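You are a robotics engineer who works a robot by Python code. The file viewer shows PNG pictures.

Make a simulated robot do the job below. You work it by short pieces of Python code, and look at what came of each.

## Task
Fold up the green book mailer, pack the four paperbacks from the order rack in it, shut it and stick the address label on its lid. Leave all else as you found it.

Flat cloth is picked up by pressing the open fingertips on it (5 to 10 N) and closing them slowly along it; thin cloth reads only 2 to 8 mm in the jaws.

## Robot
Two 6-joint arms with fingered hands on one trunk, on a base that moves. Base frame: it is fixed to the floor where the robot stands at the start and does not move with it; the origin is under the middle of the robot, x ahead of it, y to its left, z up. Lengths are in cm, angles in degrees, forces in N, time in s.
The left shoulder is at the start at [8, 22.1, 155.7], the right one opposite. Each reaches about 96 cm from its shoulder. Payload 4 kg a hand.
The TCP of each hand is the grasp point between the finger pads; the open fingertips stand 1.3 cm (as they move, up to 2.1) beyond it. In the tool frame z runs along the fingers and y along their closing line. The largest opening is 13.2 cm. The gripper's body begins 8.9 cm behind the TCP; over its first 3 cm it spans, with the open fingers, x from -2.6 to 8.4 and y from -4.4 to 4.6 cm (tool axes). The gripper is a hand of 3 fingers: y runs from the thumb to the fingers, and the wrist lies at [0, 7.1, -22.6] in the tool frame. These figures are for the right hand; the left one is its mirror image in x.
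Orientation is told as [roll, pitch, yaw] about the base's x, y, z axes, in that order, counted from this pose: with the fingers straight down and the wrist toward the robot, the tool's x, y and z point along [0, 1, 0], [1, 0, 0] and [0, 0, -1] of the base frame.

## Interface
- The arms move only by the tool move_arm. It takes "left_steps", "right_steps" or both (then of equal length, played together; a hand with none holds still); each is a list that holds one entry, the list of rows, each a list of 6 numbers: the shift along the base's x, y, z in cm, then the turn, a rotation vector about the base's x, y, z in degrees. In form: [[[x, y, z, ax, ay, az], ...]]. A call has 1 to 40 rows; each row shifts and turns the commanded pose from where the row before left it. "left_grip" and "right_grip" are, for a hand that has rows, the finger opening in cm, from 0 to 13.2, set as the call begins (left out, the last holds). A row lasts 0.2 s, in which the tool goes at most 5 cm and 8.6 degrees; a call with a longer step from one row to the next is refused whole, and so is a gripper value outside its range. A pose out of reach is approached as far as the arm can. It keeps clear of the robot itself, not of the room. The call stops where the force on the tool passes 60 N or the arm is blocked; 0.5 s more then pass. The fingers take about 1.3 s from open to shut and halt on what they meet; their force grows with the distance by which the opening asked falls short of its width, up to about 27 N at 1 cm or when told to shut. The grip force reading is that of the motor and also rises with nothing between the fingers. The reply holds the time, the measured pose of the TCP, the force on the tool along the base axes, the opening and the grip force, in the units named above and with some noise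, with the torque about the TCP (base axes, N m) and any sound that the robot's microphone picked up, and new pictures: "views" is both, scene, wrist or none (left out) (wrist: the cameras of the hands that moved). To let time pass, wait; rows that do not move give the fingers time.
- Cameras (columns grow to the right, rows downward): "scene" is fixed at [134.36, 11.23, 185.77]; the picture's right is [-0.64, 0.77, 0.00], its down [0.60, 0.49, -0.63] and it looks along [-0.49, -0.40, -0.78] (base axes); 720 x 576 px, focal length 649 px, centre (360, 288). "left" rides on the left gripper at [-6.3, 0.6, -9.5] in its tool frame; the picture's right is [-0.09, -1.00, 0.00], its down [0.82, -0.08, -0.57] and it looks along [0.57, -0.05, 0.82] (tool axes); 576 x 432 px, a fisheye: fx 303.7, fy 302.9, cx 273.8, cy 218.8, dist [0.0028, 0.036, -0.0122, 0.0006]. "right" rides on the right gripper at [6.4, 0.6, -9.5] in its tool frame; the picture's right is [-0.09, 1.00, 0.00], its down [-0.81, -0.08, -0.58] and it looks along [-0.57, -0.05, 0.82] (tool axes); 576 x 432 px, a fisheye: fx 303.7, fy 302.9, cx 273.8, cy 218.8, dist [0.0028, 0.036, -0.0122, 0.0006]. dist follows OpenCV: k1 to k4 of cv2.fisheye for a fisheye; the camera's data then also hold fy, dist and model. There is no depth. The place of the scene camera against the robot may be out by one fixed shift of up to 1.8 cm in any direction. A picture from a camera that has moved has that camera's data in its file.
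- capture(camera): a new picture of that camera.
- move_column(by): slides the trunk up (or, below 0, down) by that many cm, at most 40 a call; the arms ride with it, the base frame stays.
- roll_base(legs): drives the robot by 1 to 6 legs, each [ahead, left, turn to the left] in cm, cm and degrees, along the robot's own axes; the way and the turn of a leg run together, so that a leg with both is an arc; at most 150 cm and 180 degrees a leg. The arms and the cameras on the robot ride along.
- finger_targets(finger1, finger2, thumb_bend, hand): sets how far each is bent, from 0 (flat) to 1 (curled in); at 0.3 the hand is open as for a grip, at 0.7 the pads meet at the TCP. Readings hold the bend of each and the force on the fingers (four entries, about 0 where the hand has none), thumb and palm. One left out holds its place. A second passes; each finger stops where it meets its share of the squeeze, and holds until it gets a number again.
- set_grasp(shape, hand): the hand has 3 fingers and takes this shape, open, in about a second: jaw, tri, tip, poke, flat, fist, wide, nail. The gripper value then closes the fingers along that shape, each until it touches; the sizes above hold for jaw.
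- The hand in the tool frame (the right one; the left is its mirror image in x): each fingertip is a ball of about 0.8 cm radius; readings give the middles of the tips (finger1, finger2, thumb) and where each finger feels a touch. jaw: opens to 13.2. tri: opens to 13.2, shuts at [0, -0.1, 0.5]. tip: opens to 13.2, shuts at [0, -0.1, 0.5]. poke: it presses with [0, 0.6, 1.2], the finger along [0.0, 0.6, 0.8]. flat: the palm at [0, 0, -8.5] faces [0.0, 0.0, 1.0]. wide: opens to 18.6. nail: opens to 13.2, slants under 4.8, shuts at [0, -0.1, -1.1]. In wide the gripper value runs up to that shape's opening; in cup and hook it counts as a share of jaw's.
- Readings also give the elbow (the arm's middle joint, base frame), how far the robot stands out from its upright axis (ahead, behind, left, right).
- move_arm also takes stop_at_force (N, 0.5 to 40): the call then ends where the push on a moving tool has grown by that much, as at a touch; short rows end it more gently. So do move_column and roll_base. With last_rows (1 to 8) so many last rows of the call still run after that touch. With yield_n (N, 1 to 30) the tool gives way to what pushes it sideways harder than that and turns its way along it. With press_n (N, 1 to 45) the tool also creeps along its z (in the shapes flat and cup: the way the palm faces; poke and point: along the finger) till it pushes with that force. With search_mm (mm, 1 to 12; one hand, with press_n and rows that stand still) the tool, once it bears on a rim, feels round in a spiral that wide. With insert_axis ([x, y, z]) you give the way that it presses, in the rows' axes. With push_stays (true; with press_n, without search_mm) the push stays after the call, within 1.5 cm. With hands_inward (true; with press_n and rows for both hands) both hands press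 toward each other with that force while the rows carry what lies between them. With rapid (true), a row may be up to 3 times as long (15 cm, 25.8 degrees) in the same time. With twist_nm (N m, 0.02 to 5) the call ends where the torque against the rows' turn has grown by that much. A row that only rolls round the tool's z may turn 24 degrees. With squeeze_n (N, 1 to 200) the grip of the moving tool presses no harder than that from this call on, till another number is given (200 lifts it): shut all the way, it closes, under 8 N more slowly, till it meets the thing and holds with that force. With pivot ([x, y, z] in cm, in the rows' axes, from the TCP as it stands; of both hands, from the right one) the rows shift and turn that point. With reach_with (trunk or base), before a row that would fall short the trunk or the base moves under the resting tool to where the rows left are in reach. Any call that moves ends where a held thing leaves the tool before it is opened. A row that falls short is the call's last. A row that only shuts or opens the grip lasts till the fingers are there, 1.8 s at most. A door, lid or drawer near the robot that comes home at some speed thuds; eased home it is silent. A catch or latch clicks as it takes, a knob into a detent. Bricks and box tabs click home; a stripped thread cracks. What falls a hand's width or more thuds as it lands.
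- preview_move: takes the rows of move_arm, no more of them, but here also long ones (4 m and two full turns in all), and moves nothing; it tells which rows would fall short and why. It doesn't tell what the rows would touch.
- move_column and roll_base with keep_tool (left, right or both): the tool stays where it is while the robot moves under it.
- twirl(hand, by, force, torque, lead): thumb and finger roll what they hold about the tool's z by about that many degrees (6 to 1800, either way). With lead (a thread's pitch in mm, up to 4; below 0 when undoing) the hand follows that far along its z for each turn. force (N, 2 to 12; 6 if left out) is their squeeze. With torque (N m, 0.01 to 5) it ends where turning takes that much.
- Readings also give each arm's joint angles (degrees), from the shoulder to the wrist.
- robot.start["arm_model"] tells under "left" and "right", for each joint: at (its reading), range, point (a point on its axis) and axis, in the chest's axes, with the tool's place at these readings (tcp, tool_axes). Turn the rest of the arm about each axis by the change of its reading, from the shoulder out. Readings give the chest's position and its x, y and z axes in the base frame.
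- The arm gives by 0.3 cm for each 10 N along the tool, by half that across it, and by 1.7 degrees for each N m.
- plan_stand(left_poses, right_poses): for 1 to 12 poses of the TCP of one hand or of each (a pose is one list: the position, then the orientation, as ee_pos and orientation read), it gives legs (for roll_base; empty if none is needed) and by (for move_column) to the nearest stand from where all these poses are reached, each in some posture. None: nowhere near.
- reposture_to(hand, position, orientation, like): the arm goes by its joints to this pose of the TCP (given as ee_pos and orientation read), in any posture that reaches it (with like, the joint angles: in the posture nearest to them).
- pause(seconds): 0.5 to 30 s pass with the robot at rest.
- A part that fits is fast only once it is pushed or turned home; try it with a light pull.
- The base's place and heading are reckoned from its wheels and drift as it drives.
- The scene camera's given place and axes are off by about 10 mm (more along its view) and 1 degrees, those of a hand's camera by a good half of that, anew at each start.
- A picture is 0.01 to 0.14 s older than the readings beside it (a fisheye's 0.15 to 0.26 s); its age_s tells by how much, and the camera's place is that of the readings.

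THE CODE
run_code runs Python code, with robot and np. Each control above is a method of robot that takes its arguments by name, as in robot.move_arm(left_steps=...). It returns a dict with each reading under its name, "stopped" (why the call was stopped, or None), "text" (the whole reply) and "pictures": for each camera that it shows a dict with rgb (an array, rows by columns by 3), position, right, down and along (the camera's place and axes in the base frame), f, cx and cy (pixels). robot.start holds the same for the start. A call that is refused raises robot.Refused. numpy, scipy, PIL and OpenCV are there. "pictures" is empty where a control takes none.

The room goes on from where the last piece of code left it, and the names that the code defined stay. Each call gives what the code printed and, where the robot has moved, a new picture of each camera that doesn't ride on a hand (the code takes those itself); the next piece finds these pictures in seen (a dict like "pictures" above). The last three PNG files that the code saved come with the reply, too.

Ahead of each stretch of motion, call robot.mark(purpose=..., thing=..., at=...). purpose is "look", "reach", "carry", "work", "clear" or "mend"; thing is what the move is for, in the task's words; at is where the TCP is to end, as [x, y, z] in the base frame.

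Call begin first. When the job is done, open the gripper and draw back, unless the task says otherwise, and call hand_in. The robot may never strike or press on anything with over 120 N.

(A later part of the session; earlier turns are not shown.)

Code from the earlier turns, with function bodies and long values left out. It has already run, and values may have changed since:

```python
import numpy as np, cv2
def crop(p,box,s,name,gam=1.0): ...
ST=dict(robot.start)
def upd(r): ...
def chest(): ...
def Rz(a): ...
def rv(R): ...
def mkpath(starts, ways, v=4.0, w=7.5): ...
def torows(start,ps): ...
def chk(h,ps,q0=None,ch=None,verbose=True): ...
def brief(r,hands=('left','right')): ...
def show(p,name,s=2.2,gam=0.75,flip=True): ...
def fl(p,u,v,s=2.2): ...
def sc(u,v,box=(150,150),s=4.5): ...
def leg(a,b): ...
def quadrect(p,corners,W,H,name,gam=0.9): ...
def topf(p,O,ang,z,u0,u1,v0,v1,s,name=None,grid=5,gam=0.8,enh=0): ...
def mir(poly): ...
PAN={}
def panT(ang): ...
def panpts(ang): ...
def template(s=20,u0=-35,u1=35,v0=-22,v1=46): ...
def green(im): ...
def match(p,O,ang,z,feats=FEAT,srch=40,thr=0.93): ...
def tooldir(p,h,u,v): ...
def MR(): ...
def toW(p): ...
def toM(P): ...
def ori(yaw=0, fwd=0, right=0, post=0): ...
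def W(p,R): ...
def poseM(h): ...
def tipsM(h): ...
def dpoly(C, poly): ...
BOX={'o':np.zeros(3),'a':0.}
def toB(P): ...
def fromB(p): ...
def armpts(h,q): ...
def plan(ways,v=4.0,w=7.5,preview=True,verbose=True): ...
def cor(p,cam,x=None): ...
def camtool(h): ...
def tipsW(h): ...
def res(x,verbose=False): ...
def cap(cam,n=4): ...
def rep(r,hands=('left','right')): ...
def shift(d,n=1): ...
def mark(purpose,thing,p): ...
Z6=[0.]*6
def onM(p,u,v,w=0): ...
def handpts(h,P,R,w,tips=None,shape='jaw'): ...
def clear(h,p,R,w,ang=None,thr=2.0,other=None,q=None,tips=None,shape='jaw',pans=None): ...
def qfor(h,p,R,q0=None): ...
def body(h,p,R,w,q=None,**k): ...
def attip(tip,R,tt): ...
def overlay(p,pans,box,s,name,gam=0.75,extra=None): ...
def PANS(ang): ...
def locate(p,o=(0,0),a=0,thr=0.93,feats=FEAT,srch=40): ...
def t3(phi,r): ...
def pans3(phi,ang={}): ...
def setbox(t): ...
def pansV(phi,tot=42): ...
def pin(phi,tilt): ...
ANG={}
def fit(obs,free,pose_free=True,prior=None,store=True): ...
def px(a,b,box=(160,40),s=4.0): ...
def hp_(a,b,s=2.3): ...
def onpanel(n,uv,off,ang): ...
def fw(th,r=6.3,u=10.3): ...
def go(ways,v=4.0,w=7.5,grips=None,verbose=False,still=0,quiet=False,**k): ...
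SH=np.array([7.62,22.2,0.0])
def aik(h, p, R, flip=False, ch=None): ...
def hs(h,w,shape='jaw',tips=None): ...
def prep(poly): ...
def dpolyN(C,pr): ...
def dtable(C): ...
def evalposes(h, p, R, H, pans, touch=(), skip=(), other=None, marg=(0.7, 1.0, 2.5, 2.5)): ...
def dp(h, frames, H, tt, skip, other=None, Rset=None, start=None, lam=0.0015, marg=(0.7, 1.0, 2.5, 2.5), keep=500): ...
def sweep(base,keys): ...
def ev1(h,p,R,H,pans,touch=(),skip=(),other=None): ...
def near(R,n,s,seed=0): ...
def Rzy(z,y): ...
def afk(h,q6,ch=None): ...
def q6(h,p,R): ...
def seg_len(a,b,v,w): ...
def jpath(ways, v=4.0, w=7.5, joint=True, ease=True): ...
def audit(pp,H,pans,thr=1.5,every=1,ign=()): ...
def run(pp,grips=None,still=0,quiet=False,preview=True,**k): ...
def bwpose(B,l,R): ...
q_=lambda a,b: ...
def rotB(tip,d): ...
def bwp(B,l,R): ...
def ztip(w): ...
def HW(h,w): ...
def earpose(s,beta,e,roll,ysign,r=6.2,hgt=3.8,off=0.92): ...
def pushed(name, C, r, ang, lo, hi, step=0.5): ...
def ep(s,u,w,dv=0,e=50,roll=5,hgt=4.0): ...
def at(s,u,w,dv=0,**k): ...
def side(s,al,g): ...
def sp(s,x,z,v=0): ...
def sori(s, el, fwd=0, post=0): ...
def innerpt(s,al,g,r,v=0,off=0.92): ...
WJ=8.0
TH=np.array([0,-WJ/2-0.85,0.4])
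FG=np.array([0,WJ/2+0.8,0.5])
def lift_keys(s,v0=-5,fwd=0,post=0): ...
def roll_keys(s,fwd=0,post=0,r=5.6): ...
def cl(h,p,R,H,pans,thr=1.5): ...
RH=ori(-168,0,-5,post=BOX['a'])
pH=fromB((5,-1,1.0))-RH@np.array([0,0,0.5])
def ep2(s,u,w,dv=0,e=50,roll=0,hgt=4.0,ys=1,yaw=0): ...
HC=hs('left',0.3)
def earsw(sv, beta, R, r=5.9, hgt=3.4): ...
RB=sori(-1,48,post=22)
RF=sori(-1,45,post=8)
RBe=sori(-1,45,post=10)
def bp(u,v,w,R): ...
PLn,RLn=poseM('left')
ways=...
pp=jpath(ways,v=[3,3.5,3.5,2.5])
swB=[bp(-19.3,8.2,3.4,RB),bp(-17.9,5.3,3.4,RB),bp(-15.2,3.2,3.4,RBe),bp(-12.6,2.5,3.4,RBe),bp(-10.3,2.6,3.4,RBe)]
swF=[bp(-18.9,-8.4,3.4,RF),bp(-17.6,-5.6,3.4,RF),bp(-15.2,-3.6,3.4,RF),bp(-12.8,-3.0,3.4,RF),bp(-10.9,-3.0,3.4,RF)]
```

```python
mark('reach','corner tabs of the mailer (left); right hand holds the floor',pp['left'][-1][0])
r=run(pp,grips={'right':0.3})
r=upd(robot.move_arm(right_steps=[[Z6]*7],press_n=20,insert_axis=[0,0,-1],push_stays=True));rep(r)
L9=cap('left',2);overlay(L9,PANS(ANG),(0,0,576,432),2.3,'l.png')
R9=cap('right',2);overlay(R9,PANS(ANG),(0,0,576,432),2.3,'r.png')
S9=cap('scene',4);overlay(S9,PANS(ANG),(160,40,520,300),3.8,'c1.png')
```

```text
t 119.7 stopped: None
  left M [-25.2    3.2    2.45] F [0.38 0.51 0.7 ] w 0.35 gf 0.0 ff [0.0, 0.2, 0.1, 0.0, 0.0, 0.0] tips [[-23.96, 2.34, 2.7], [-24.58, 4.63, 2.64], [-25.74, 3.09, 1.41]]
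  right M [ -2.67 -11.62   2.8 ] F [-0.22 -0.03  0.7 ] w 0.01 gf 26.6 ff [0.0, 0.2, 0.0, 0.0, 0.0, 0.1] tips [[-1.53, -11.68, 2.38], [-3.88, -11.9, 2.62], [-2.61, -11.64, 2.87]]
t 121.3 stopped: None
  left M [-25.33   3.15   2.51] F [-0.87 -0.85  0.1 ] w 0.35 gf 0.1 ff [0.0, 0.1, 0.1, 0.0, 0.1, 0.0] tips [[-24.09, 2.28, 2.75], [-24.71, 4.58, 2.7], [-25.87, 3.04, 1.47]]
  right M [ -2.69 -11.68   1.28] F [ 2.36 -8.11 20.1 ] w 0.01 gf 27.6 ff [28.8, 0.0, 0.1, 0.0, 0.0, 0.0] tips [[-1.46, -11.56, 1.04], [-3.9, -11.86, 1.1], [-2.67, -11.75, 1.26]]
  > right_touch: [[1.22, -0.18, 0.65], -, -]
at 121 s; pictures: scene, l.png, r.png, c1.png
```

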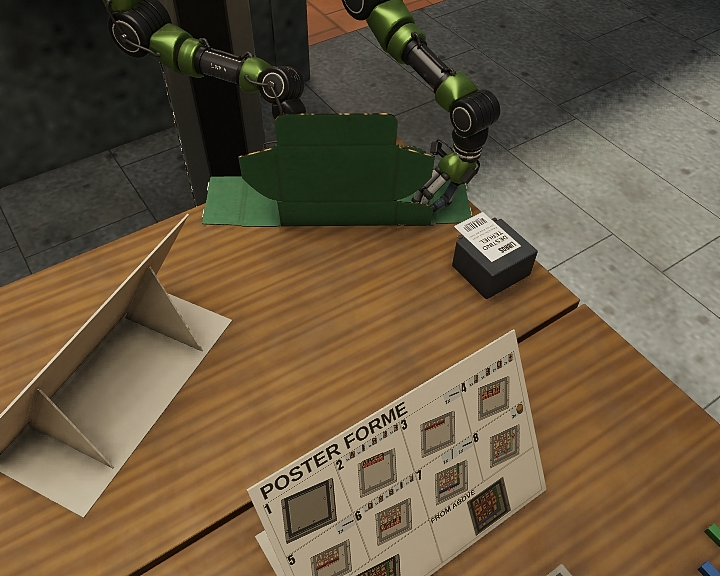

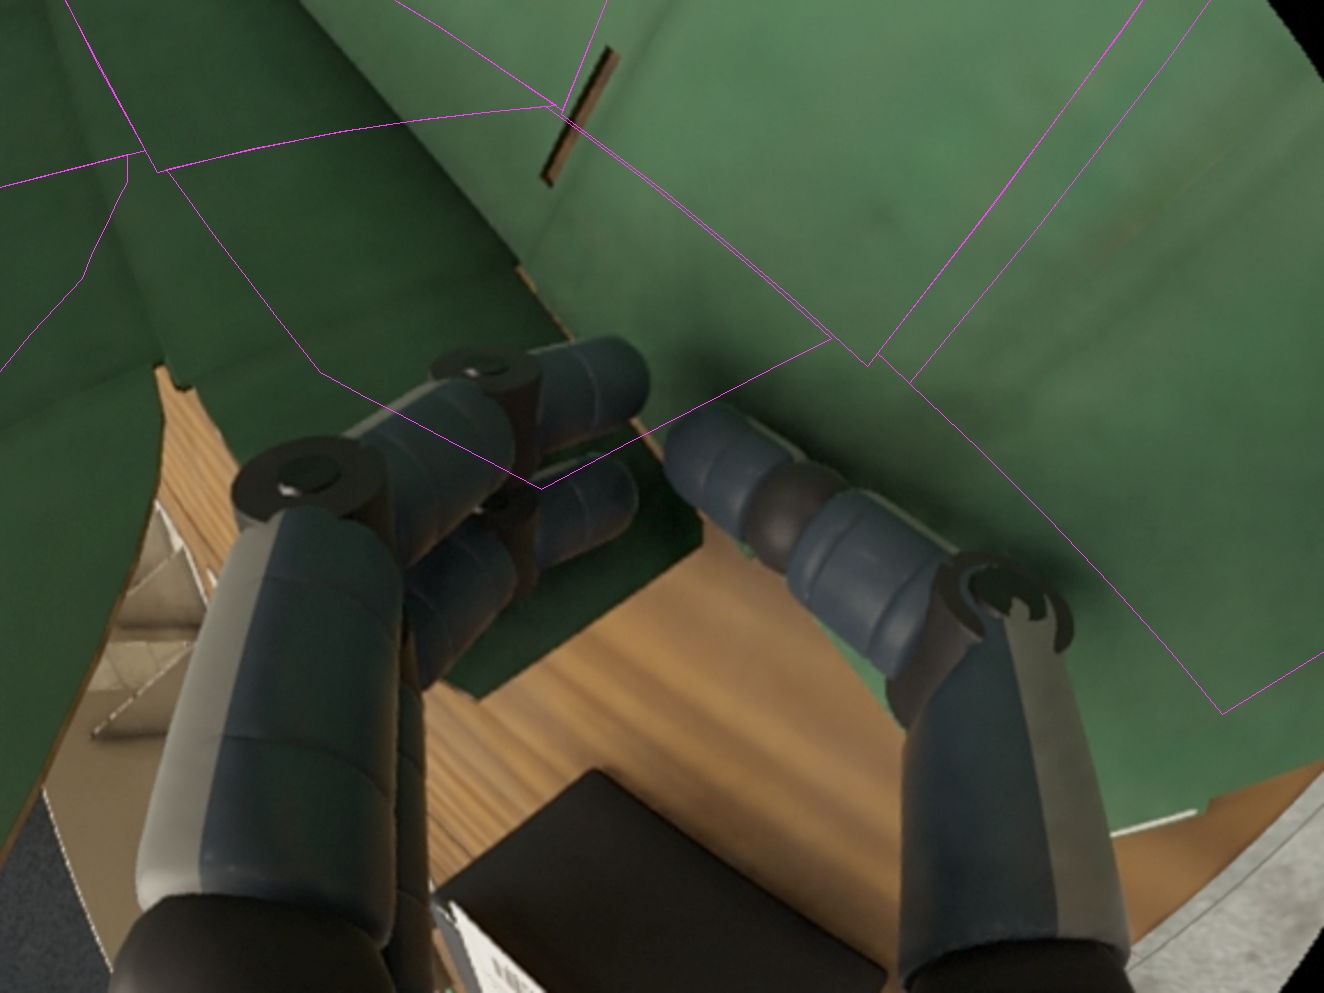

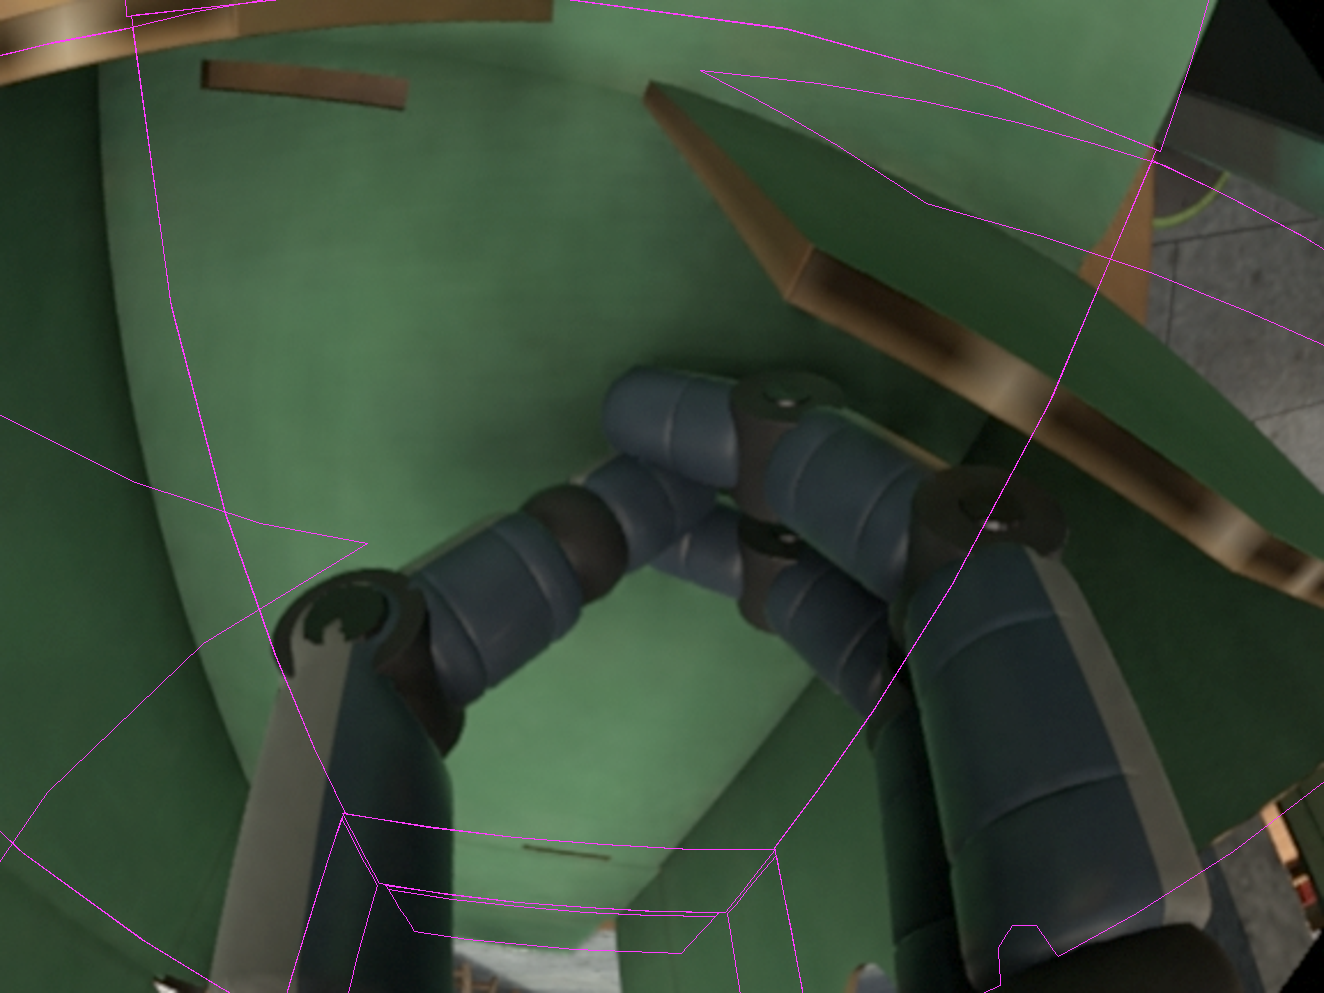

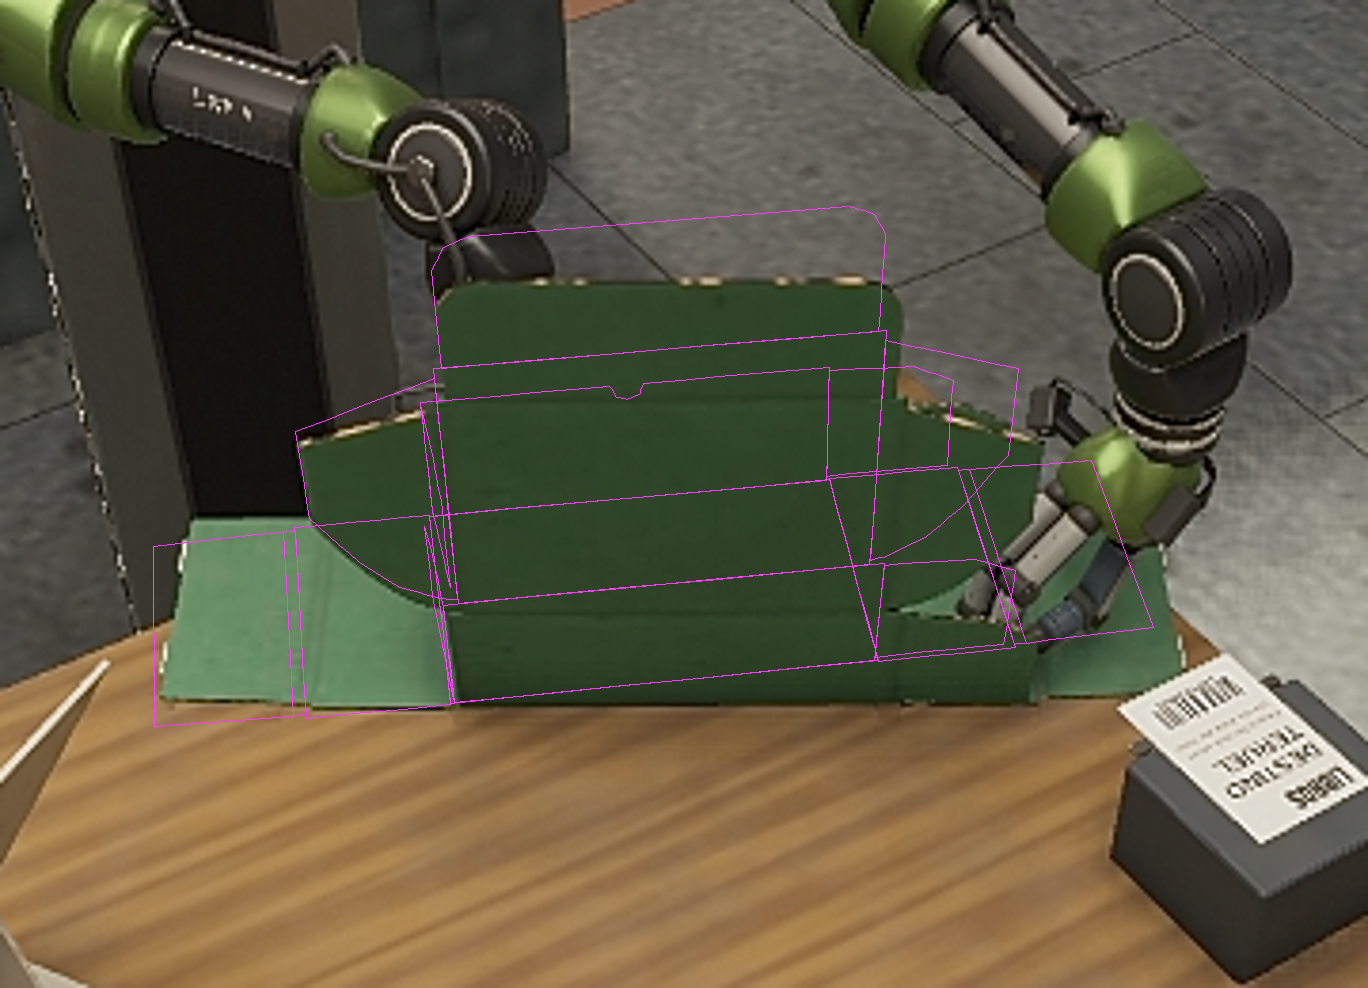

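```python
q_=lambda a,b:px(a,b,(160,40),3.8)
fit([(S9,'IR',(28.8,-7.55),q_(192,517)),(S9,'IR',(28.8,7.55),q_(158,697)),(S9,'base',(12.1,8),q_(455,706)),(S9,'base',(-12.1,8),q_(903,703)),(S9,'wL',(-18.4,28.6),q_(1045,441)),(S9,'wR',(18.4,28.6),q_(297,444)),
 (S9,'lid',(11.3,31.7),q_(443,403)),(S9,'lid',(-11.3,31.7),q_(908,397)),(L9,'base',(-11.8,2.62),hp_(613,50)),(L9,'base',(-11.8,5.93),hp_(546,183)),(L9,'eBL',(-19.7,14.4),hp_(477,701)),(L9,'B',(-12.1,15.9),hp_(185,388)),
 (R9,'base',(11.8,5.93),hp_(203,75)),(R9,'base',(11.8,2.62),hp_(406,94)),(R9,'eFR',(19.7,-14.4),hp_(800,272)),(R9,'eBR',(19.7,14.4),hp_(237,20))],['B','lid','eFR','eBR'])
overlay(L9,PANS(ANG),(0,0,576,432),2.0,'l.png');overlay(R9,PANS(ANG),(0,0,576,432),2.0,'r.png')
print(toB(poseM('right')[0]),toB(poseM('left')[0]))
print(cl('right',*poseM('right'),hs('right',0.1),PANS(ANG))[:3]);print(cl('left',*poseM('left'),HC,PANS(ANG))[:3])
for c in ((-28.8,-7.55),(-28.8,0),(28.8,-7.55),(28.8,0),(12.3,-8),(-12.3,-8)): 
    x=fromB((*c,0));print(c,x,round(float(dtable(x+[0,0,-0.5])),1))
```

```text
box [ -8.89  -7.55 -14.24] {'B': (82.3, 0.8), 'lid': (3.5, 1.3), 'eFR': (84.4, 1.1), 'eBR': (79.5, 0.9)} res [2.8 2.6 2.6 2.8 0.6 1.6 1.1 0.2 0.9 0.9 1.9 1.4 2.  2.2 0.6 0.3]
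[ 7.02 -2.48  1.25] [-18.57   6.32   2.48]
(array([ -43.,    8.,   81.,  -29.,  -58., -126.]), True, {'base': -0.3, 'F': 1.2, 'table': -0.0})
(array([ 17.,  37.,  38.,   2., -75., -99.]), True, {'eBL': -0.4, 'SL': 0.6, 'PL': 1.0, 'IL': 1.2, 'table': 0.8})
(-28.8, -7.55) [-38.66  -7.78   0.03] 4.1
(-28.8, 0) [-36.8   -0.47   0.03] 0.1
(28.8, -7.55) [ 17.17 -21.95   0.03] 6.3
(28.8, 0) [ 19.03 -14.64   0.03] -0.1
(12.3, -8) [  1.06 -18.33   0.03] -0.4
(-12.3, -8) [-22.78 -12.28   0.03] -0.4
at 121 s; pictures: l.png, r.png
```

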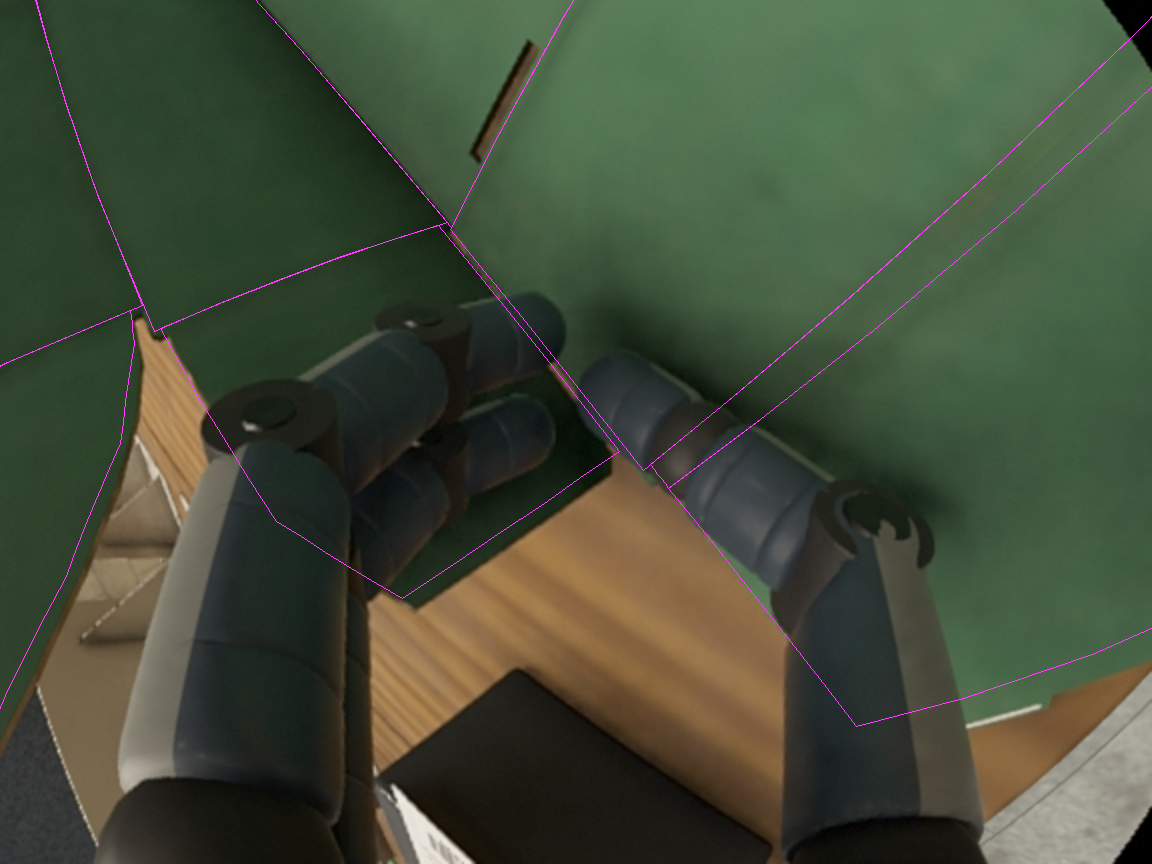

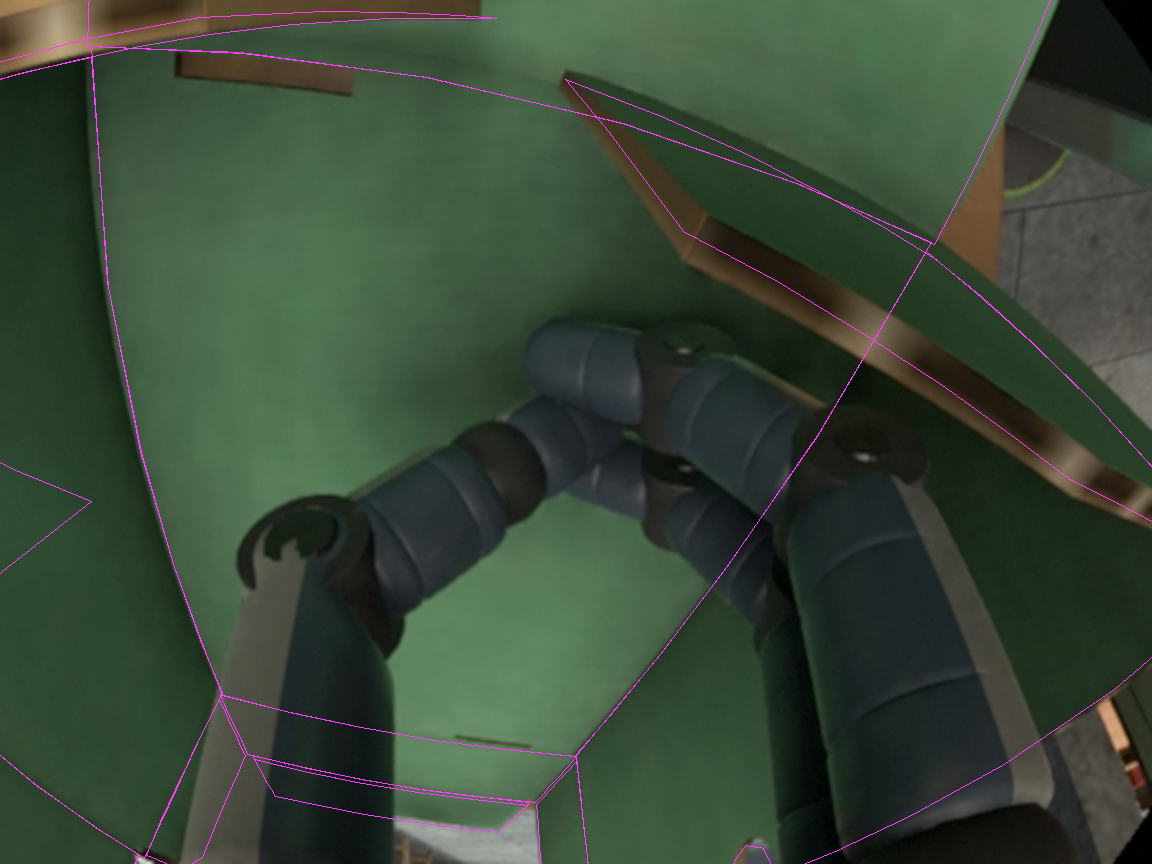

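```python
ANG['F']=83
for post,el in ((30,50),(40,50),(40,58),(48,52)):
    R=sori(-1,el,post=post);print(post,el)
    for u,v in ((-23.3,7),(-22.5,11),(-19.3,11.4)): print('   ',*cl('left',*bp(u,v,3.4,R),HC,PANS(ANG))[:3])
AL={**ANG,'eFL':88,'eBL':88}
for post in (20,32):
    print('post',post)
    for (p,R),a in lift_keys(-1,-5.3,0,post)+roll_keys(-1,0,post*0.6):
        print('  ',list(a.values()),*cl('left',p,R,hs('left',WJ),PANS({**AL,**a}),1.0)[:3])
```

```text
30 50
    [  20.   49.   16.   -0.  -66. -100.] False {}
    [ 17.  50.  16.  -0. -67. -97.] False {'eBL': 1.1}
    [ 14.  50.  16.  -0. -66. -94.] False {'eBL': 0.7}
40 50
    [ 20.  41.  32.  -0. -73. -90.] True {}
    [ 17.  50.  16.  -0. -66. -87.] False {'eBL': 1.3}
    [ 14.  47.  21.  -0. -68. -84.] True {'eBL': 0.8}
40 58
    [ 17.  40.  37.  -8. -77. -85.] True {}
    [ 14.  50.  16.  -9. -68. -81.] False {'eBL': 1.3}
    [ 11.  46.  25.  -8. -72. -79.] True {'eBL': 1.0}
48 52
    [ 19.  37.  41.  -2. -78. -81.] True {}
    [ 16.  49.  16.  -2. -66. -77.] False {'eBL': 1.4}
    [ 13.  40.  34.  -2. -75. -75.] True {'eBL': 0.7}
post 20
   [-2, 0.0, 0.0] [  37.   44.   16.   24.  -81. -135.] False {'IL': -0.5, 'table': 0.5}
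   [10, 0.0, 0.0] [  37.   46.   16.   24.  -82. -134.] False {'IL': -0.2}
   [30, 0.0, 0.0] [  35.   42.   30.   24.  -90. -129.] True {'IL': 0.0}
   [55, 0.0, 0.0] [  33.   34.   47.   29. -100. -122.] True {'IL': 0.0}
   [75, 0.0, 0.0] [  31.   32.   49.   36. -103. -120.] True {'IL': 0.1}
   [89, 0.0, 0.0] [  30.   33.   41.   42. -101. -122.] True {'PL': 0.8, 'IL': 0.1}
   [90, 0.0, 0.0] [  30.   41.   16.   41.  -89. -133.] False {'eFL': -0.0, 'SL': 0.0, 'IL': -0.5}
   [90, 11.0, 11.0] [  26.   33.   41.   29.  -95. -127.] True {'eFL': 0.1, 'SL': 0.1, 'IL': -0.2}
   [90, 22.5, 22.5] [  22.   24.   63.   19.  -98. -119.] True {'eFL': 0.1, 'SL': 0.1, 'IL': -0.2}
   [90, 33.5, 33.5] [  18.   19.   74.    9.  -97. -115.] True {'eFL': 0.0, 'SL': 0.0, 'IL': -0.1}
   [90, 45.0, 45.0] [  14.   17.   77.    2.  -95. -112.] True {'eFL': 0.0, 'SL': 0.0, 'IL': 0.0}
   [90, 54.0, 54.0] [  14.   17.   74.    2.  -91. -112.] True {'base': 0.7, 'eFL': 0.0, 'SL': 0.0, 'IL': -0.1, 'table': 0.6}
post 32
   [-2, 0.0, 0.0] [  39.   43.   16.   27.  -76. -128.] False {'IL': -0.6, 'table': 0.5}
   [10, 0.0, 0.0] [  39.   45.   16.   27.  -77. -127.] False {'IL': -0.2}
   [30, 0.0, 0.0] [  37.   32.   48.   27.  -93. -117.] True {'IL': 0.0}
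   [55, 0.0, 0.0] [  34.   26.   60.   33. -100. -111.] True {'IL': 0.0}
   [75, 0.0, 0.0] [  33.   23.   63.   39. -101. -109.] True {'IL': 0.1}
   [89, 0.0, 0.0] [  33.   23.   58.   47.  -99. -111.] True {'PL': 0.8, 'IL': 0.1}
   [90, 0.0, 0.0] [  33.   27.   42.   46.  -91. -119.] True {'eFL': -0.0, 'SL': 0.0, 'IL': -0.7}
   [90, 11.0, 11.0] [  27.   27.   51.   31.  -96. -120.] True {'eFL': 0.0, 'SL': 0.1, 'IL': -0.3}
   [90, 22.5, 22.5] [  23.   20.   69.   20.  -98. -113.] True {'eFL': -0.1, 'SL': -0.1, 'IL': -0.3}
   [90, 33.5, 33.5] [  19.   16.   78.   10.  -98. -109.] True {'eFL': -0.2, 'SL': -0.2, 'IL': -0.1}
   [90, 45.0, 45.0] [  15.   14.   81.    3.  -95. -106.] True {'eFL': -0.2, 'SL': -0.2, 'IL': 0.0}
   [90, 54.0, 54.0] [  15.   14.   78.    2.  -92. -106.] True {'base': 0.5, 'eFL': -0.2, 'SL': -0.2, 'IL': -0.1, 'table': 0.6}
at 121 s; pictures: none, as the robot has not moved
```

```python
import inspect
print(BOX,ANG,WJ,TH,FG)
print(PAN)
print(ST['text'])
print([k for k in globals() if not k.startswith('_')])
S=cap('scene');L=cap('left');Rr=cap('right')
overlay(S,PANS(ANG),(160,40,460,280),4,'s.png')
show(L,'l.png',2,flip=False);show(Rr,'r.png',2,flip=False)
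```

```text
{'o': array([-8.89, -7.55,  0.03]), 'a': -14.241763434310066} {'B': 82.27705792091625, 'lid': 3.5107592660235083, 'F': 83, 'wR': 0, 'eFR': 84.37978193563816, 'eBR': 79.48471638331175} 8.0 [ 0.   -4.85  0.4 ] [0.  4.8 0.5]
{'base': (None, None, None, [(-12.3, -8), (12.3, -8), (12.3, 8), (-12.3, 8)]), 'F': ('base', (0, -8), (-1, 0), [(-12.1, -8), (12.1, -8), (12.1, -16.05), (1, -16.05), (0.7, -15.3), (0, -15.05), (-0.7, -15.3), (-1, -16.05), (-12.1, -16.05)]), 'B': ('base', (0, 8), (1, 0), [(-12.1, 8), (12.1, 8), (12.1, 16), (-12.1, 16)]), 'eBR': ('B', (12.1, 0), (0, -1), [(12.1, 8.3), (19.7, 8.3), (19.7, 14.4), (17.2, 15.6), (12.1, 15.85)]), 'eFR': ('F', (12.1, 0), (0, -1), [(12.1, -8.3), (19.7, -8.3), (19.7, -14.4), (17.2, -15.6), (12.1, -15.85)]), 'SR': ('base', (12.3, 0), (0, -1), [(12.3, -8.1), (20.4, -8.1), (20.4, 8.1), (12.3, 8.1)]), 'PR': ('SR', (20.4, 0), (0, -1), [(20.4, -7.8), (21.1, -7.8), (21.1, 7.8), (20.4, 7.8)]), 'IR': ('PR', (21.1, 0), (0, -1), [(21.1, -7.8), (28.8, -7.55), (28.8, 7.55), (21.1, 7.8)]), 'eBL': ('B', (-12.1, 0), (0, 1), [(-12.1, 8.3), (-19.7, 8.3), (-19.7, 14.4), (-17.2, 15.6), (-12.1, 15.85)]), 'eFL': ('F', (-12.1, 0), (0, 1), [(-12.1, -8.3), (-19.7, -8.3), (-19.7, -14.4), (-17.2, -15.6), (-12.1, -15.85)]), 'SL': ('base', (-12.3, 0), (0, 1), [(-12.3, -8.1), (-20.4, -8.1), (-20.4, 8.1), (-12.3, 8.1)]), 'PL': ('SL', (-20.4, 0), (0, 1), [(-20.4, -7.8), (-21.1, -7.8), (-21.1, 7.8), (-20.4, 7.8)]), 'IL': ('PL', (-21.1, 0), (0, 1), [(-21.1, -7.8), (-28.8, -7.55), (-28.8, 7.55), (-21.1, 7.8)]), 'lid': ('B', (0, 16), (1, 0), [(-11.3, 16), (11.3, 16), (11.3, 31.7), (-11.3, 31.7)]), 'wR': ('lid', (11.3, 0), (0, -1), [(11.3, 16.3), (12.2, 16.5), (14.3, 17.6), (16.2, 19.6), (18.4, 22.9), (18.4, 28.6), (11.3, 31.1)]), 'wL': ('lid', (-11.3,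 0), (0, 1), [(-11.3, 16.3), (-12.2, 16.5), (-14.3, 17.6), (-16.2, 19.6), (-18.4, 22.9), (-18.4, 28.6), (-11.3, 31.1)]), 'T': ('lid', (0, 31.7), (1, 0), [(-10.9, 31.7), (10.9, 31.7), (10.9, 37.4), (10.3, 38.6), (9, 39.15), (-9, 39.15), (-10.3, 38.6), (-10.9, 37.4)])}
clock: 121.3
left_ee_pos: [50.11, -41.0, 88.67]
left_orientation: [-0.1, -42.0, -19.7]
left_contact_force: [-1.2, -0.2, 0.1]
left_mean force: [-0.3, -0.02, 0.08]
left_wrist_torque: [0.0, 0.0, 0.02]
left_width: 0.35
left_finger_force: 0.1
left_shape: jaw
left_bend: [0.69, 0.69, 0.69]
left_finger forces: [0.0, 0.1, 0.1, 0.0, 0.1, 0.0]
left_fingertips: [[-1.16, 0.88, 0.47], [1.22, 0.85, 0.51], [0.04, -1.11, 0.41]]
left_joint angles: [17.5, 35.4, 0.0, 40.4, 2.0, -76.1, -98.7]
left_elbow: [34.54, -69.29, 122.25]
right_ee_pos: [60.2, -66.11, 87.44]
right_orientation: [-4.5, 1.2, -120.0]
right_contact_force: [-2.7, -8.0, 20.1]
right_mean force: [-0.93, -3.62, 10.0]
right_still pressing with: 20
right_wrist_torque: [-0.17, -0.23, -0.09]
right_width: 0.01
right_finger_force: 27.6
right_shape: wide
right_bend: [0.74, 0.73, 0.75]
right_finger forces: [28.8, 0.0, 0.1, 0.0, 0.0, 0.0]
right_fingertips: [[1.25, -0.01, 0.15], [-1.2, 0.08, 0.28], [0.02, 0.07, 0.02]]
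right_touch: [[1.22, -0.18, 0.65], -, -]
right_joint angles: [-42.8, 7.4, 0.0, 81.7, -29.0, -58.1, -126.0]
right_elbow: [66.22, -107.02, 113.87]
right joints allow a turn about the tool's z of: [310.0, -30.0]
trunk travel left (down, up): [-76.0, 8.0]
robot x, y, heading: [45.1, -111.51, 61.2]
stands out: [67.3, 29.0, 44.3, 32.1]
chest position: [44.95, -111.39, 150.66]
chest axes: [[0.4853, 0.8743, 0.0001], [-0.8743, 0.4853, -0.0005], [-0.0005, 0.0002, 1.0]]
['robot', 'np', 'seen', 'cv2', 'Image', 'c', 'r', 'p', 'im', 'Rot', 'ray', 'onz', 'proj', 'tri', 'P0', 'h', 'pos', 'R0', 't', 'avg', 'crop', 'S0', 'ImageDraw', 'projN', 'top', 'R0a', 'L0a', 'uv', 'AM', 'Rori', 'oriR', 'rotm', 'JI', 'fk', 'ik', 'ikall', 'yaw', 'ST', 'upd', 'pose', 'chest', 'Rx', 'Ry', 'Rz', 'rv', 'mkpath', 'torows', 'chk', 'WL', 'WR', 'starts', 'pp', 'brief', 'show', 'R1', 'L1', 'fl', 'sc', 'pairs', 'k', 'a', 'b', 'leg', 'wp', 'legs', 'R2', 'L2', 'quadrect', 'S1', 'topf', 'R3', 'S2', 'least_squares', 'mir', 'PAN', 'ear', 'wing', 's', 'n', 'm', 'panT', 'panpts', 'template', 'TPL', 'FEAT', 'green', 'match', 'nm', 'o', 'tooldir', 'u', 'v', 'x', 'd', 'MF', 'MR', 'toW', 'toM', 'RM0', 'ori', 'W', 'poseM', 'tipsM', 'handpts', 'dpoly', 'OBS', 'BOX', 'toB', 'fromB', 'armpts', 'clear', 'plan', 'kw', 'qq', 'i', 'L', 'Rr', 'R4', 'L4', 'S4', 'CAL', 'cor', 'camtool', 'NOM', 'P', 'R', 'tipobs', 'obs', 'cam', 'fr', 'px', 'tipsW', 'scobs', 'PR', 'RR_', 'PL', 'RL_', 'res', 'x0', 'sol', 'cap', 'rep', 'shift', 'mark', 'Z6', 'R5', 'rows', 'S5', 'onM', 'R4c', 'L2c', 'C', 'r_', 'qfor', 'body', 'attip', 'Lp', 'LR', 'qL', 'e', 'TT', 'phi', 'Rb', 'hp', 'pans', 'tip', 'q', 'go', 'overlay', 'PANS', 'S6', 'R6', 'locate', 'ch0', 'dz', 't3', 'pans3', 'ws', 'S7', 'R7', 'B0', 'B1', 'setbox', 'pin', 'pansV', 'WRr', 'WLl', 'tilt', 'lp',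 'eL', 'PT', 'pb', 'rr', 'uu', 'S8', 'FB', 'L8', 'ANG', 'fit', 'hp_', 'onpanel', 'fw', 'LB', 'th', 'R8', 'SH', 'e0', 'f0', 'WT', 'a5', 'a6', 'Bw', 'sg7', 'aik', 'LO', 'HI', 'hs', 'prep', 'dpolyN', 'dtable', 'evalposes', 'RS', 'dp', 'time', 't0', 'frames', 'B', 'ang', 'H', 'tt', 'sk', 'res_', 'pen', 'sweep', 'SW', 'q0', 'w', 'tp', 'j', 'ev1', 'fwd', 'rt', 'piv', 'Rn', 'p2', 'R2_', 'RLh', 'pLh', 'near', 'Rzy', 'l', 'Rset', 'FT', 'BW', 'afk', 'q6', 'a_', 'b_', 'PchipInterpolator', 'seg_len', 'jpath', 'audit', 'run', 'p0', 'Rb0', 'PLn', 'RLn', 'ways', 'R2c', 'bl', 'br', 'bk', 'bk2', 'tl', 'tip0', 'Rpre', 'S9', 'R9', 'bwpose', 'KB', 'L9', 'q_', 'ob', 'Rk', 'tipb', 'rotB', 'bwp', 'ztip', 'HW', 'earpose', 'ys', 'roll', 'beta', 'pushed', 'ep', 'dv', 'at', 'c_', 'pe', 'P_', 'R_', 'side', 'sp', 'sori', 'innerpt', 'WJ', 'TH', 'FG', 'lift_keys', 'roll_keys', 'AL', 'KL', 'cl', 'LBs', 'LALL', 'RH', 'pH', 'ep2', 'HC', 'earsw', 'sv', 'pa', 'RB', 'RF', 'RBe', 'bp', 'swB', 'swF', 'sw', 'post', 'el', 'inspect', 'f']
at 121 s; pictures: s.png, l.png, r.png
```

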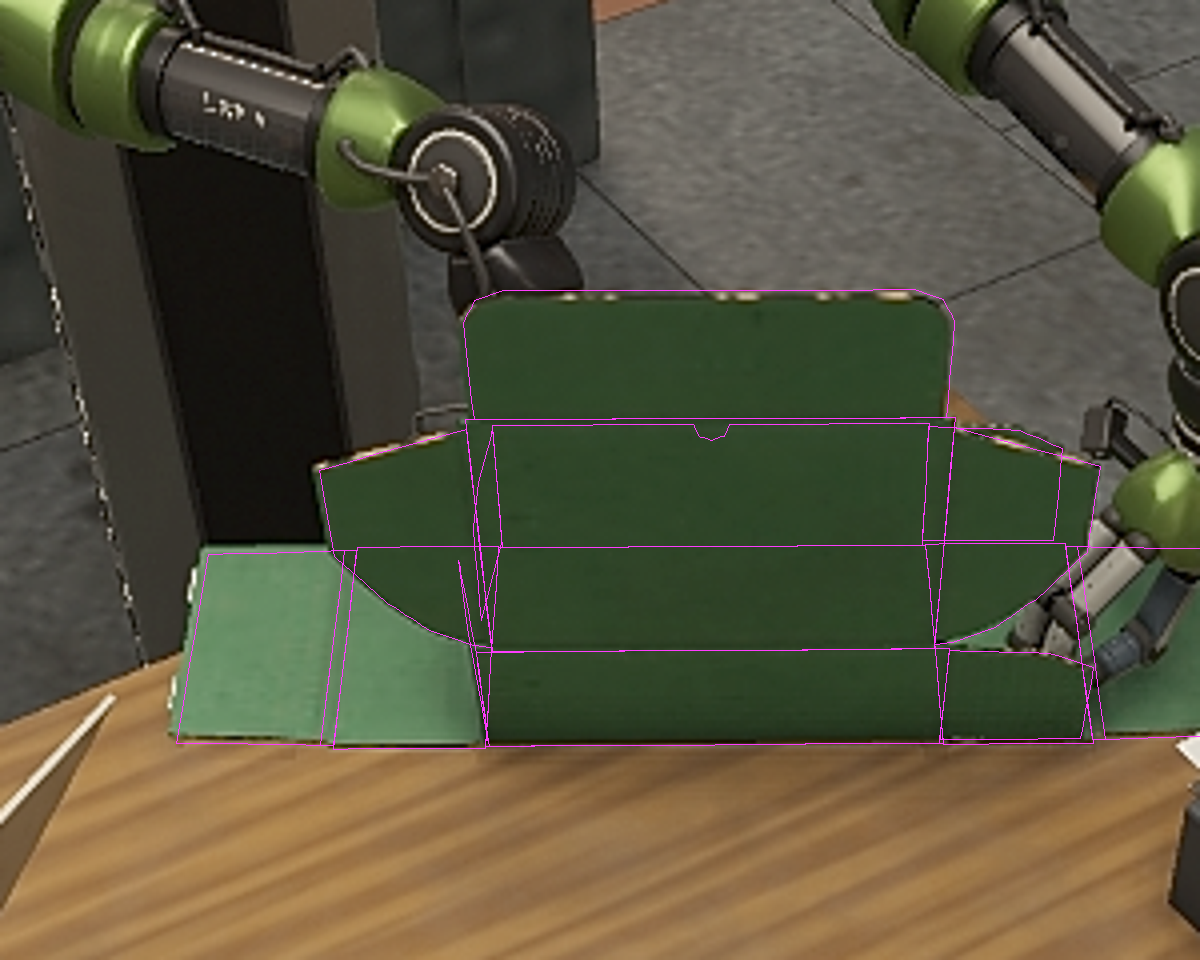

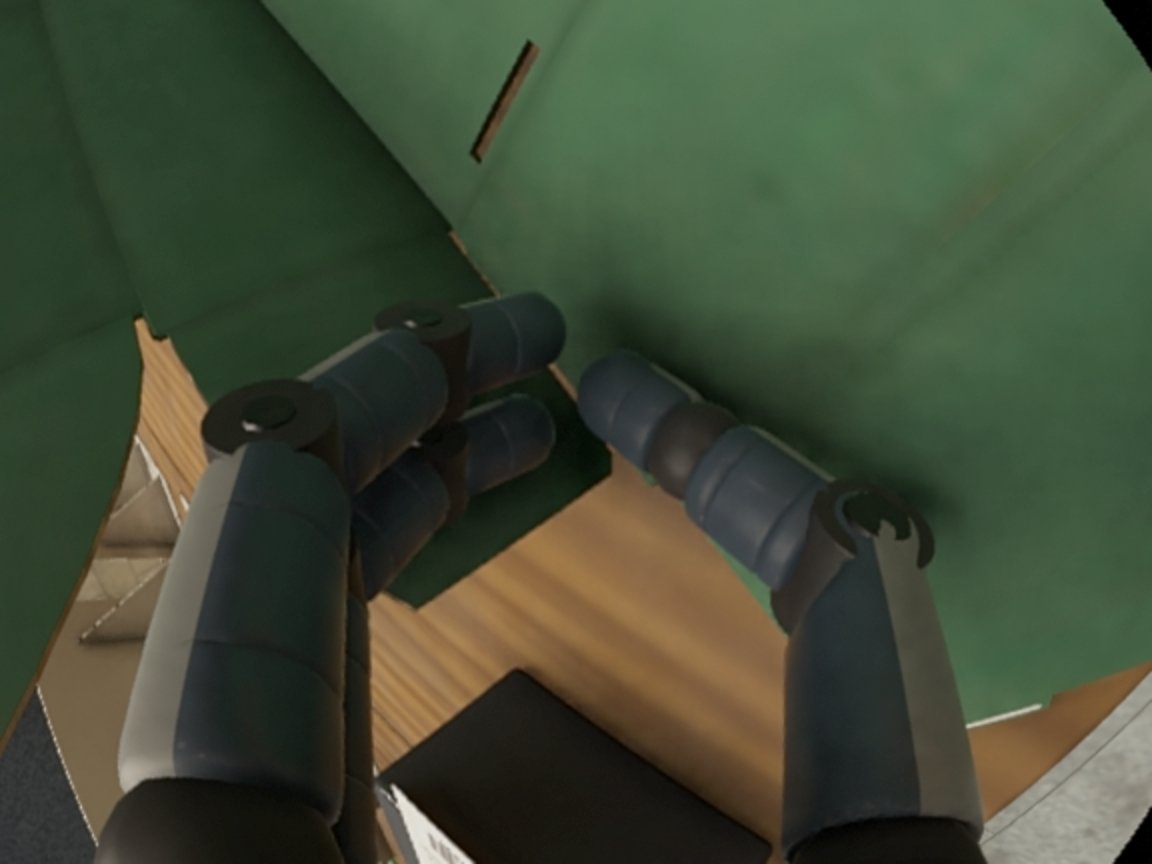

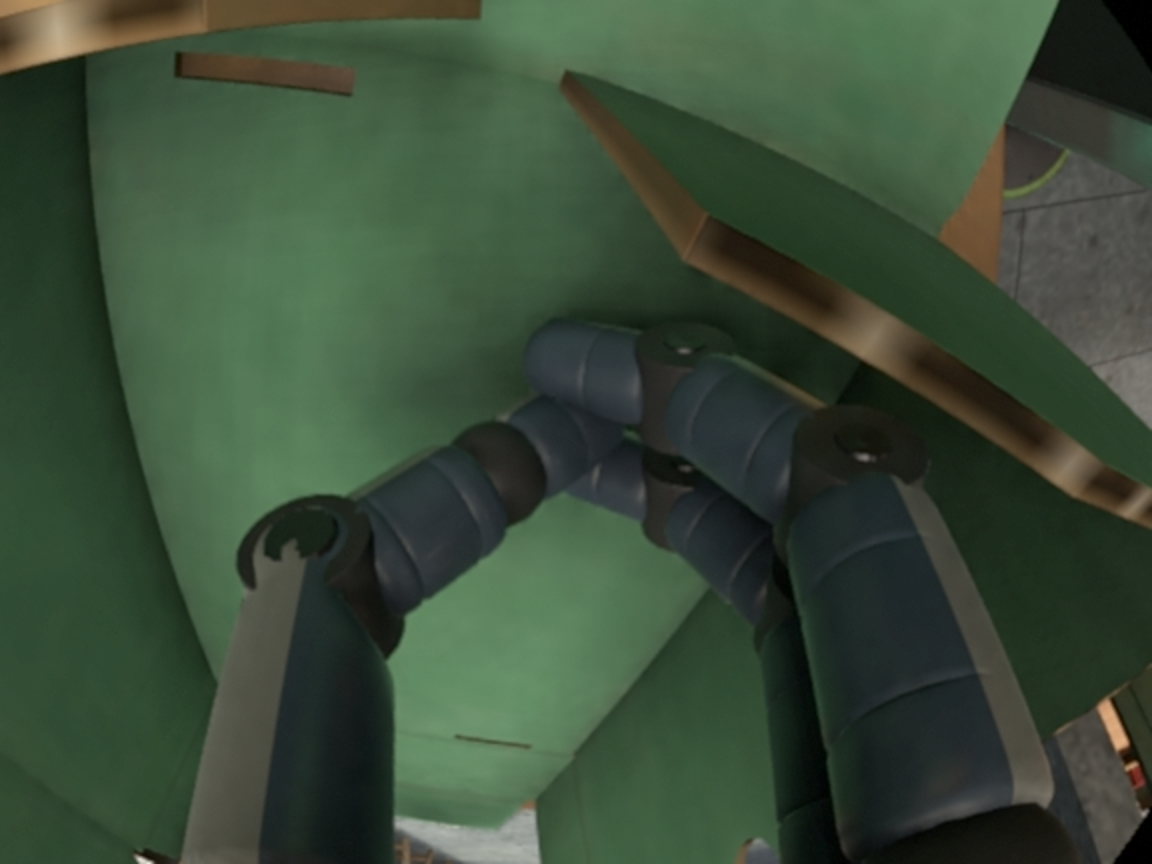

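```python
def chest_for(a,l,t,dz):
    c,A=chest();return c+A@np.array([a,l,0])+[0,0,dz],Rz(t)@A
def marg(h,poses,ch):
    p=np.array([x[0] for x in poses]);R=np.array([x[1] for x in poses]);q,ok,E,Wr=aik(h,p,R,ch=ch)
    c,A=ch;sh=toM(c+A@(SH*np.array([1,1 if h=='left' else -1,1])))
    d=np.linalg.norm(Wr-sh,axis=1)
    return d.max().round(1),np.abs(q[:,4]).min().round(),np.abs(q[:,4]).max().round(),np.abs(q[:,5]).max().round(),np.abs(q[:,3]).max().round(),E[:,2].min().round()
earL=[bp(-22.8,8,3.2,sori(-1,48,post=20)),bp(-22,11,3.4,sori(-1,48,post=20)),bp(-19.2,11.2,3.4,sori(-1,48,post=20)),bp(-10.3,2.6,3.4,sori(-1,48,post=0)),bp(-18.4,-11.3,3.4,sori(-1,48,post=0)),bp(-10.9,-3,3.4,sori(-1,48,post=0))]
wl=lambda s,post:lift_keys(s,-5,0,post)[:3]+lift_keys(s,-5,0,0)[3:]+roll_keys(s)+[(sp(s,0.3,4),sori(s,88))]
for a,l,t,dz in [(0,0,0,0),(0,0,0,-10),(0,0,0,-14),(0,14,0,-4),(0,18,0,-4),(2,18,0,-4),(0,18,-5,-4),(0,22,-5,-2),(0,22,-5,-6),(0,26,-5,-4),(0,26,-8,-4),(3,22,0,0),(3,26,0,0)]:
    ch=chest_for(a,l,t,dz);c=toM(ch[0]);AA=MR().T@ch[1];leg=AA.T@(np.array([-26,-21,0])-c)
    print((a,l,t,dz),'leg',leg[:2].round(),'ear',marg('left',earL,ch),'L',marg('left',wl(-1,15),ch),'R',marg('right',wl(1,0),ch),'hold',marg('right',[poseM('right')],ch))
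```

```text
Traceback (most recent call last):
  File "code80", line 12, in <module>
    print((a,l,t,dz),'leg',leg[:2].round(),'ear',marg('left',earL,ch),'L',marg('left',wl(-1,15),ch),'R',marg('right',wl(1,0),ch),'hold',marg('right',[poseM('right')],ch))
                                                                          ~~~~^^^^^^^^^^^^^^^^^^^^^
  File "code80", line 4, in marg
    p=np.array([x[0] for x in poses]);R=np.array([x[1] for x in poses]);q,ok,E,Wr=aik(h,p,R,ch=ch)
ValueError: setting an array element with a sequence. The requested array has an inhomogeneous shape after 1 dimensions. The detected shape was (13,) + inhomogeneous part.
at 121 s; pictures: none, as the robot has not moved
```

```python
wl=lambda s,post:[k[0] for k in lift_keys(s,-5,0,post)[:3]+lift_keys(s,-5,0,0)[3:]+roll_keys(s)]+[(sp(s,0.3,4),sori(s,88))]
for a,l,t,dz in [(0,0,0,0),(0,0,0,-10),(0,0,0,-14),(0,14,0,-4),(0,18,0,-4),(2,18,0,-4),(0,18,-5,-4),(0,22,-5,-2),(0,22,-5,-6),(0,26,-5,-4),(0,26,-8,-4),(3,22,0,0),(3,26,0,0)]:
    ch=chest_for(a,l,t,dz);c=toM(ch[0]);AA=MR().T@ch[1];leg=AA.T@(np.array([-26,-21,0])-c)
    f=lambda x:tuple(float(y) for y in x)
    print((a,l,t,dz),'leg',leg[:2].round(),'ear',f(marg('left',earL,ch)),'L',f(marg('left',wl(-1,15),ch)),'R',f(marg('right',wl(1,0),ch)),'hold',f(marg('right',[poseM('right')],ch)))
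crop(S,(0,0,720,576),1.6,'s.png',0.8)
```

```text
(0, 0, 0, 0) leg [40. 33.] ear (76.0, 67.0, 90.0, 138.0, 2.0, 30.0) L (77.9, 82.0, 102.0, 142.0, 36.0, 29.0) R (64.6, 64.0, 119.0, 85.0, 50.0, 27.0) hold (59.5, 58.0, 58.0, 126.0, 29.0, 28.0)
(0, 0, 0, -10) leg [40. 33.] ear (71.3, 82.0, 106.0, 137.0, 2.0, 20.0) L (72.3, 89.0, 119.0, 138.0, 38.0, 19.0) R (59.3, 75.0, 134.0, 77.0, 46.0, 17.0) hold (53.1, 73.0, 73.0, 135.0, 25.0, 18.0)
(0, 0, 0, -14) leg [40. 33.] ear (69.7, 91.0, 113.0, 137.0, 2.0, 16.0) L (70.3, 100.0, 125.0, 130.0, 41.0, 15.0) R (57.5, 80.0, 140.0, 74.0, 45.0, 13.0) hold (50.9, 79.0, 79.0, 137.0, 25.0, 14.0)
(0, 14, 0, -4) leg [40. 19.] ear (71.7, 73.0, 99.0, 121.0, 2.0, 24.0) L (71.6, 89.0, 110.0, 129.0, 42.0, 26.0) R (56.6, 88.0, 123.0, 105.0, 50.0, 23.0) hold (51.0, 59.0, 59.0, 148.0, 16.0, 23.0)
(0, 18, 0, -4) leg [40. 15.] ear (71.5, 74.0, 99.0, 116.0, 2.0, 24.0) L (71.0, 90.0, 109.0, 124.0, 44.0, 26.0) R (55.5, 93.0, 121.0, 110.0, 50.0, 23.0) hold (50.0, 58.0, 58.0, 155.0, 12.0, 23.0)
(2, 18, 0, -4) leg [38. 15.] ear (69.8, 81.0, 100.0, 116.0, 2.0, 23.0) L (69.5, 93.0, 111.0, 121.0, 45.0, 26.0) R (54.2, 94.0, 122.0, 112.0, 50.0, 23.0) hold (48.7, 58.0, 58.0, 154.0, 13.0, 23.0)
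(0, 18, -5, -4) leg [39. 18.] ear (69.9, 81.0, 100.0, 117.0, 2.0, 23.0) L (69.6, 93.0, 111.0, 122.0, 44.0, 25.0) R (57.2, 91.0, 120.0, 107.0, 50.0, 23.0) hold (51.4, 58.0, 58.0, 156.0, 12.0, 23.0)
(0, 22, -5, -2) leg [39. 14.] ear (70.9, 75.0, 96.0, 112.0, 2.0, 25.0) L (70.5, 89.0, 106.0, 122.0, 45.0, 28.0) R (58.9, 93.0, 115.0, 113.0, 50.0, 25.0) hold (52.1, 53.0, 53.0, 162.0, 7.0, 25.0)
(0, 22, -5, -6) leg [39. 14.] ear (68.9, 85.0, 103.0, 112.0, 2.0, 21.0) L (68.0, 96.0, 112.0, 115.0, 47.0, 24.0) R (55.9, 97.0, 120.0, 110.0, 51.0, 21.0) hold (49.2, 60.0, 60.0, 163.0, 7.0, 21.0)
(0, 26, -5, -4) leg [39. 10.] ear (70.1, 80.0, 99.0, 106.0, 2.0, 23.0) L (69.0, 91.0, 108.0, 115.0, 47.0, 26.0) R (58.8, 98.0, 115.0, 116.0, 50.0, 23.0) hold (50.2, 56.0, 56.0, 171.0, 2.0, 23.0)
(0, 26, -8, -4) leg [39. 12.] ear (69.1, 82.0, 100.0, 107.0, 2.0, 23.0) L (68.2, 93.0, 109.0, 114.0, 47.0, 25.0) R (59.4, 97.0, 115.0, 114.0, 50.0, 23.0) hold (51.0, 56.0, 56.0, 170.0, 2.0, 23.0)
(3, 22, 0, 0) leg [37. 11.] ear (71.1, 72.0, 93.0, 111.0, 2.0, 27.0) L (70.9, 86.0, 104.0, 125.0, 45.0, 29.0) R (58.1, 94.0, 114.0, 121.0, 49.0, 27.0) hold (50.5, 50.0, 50.0, 160.0, 8.0, 27.0)
(3, 26, 0, 0) leg [37.  7.] ear (71.4, 71.0, 93.0, 105.0, 2.0, 27.0) L (70.8, 85.0, 102.0, 121.0, 46.0, 29.0) R (59.5, 95.0, 111.0, 125.0, 48.0, 27.0) hold (50.1, 49.0, 49.0, 170.0, 2.0, 27.0)
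at 121 s; pictures: s.png
```

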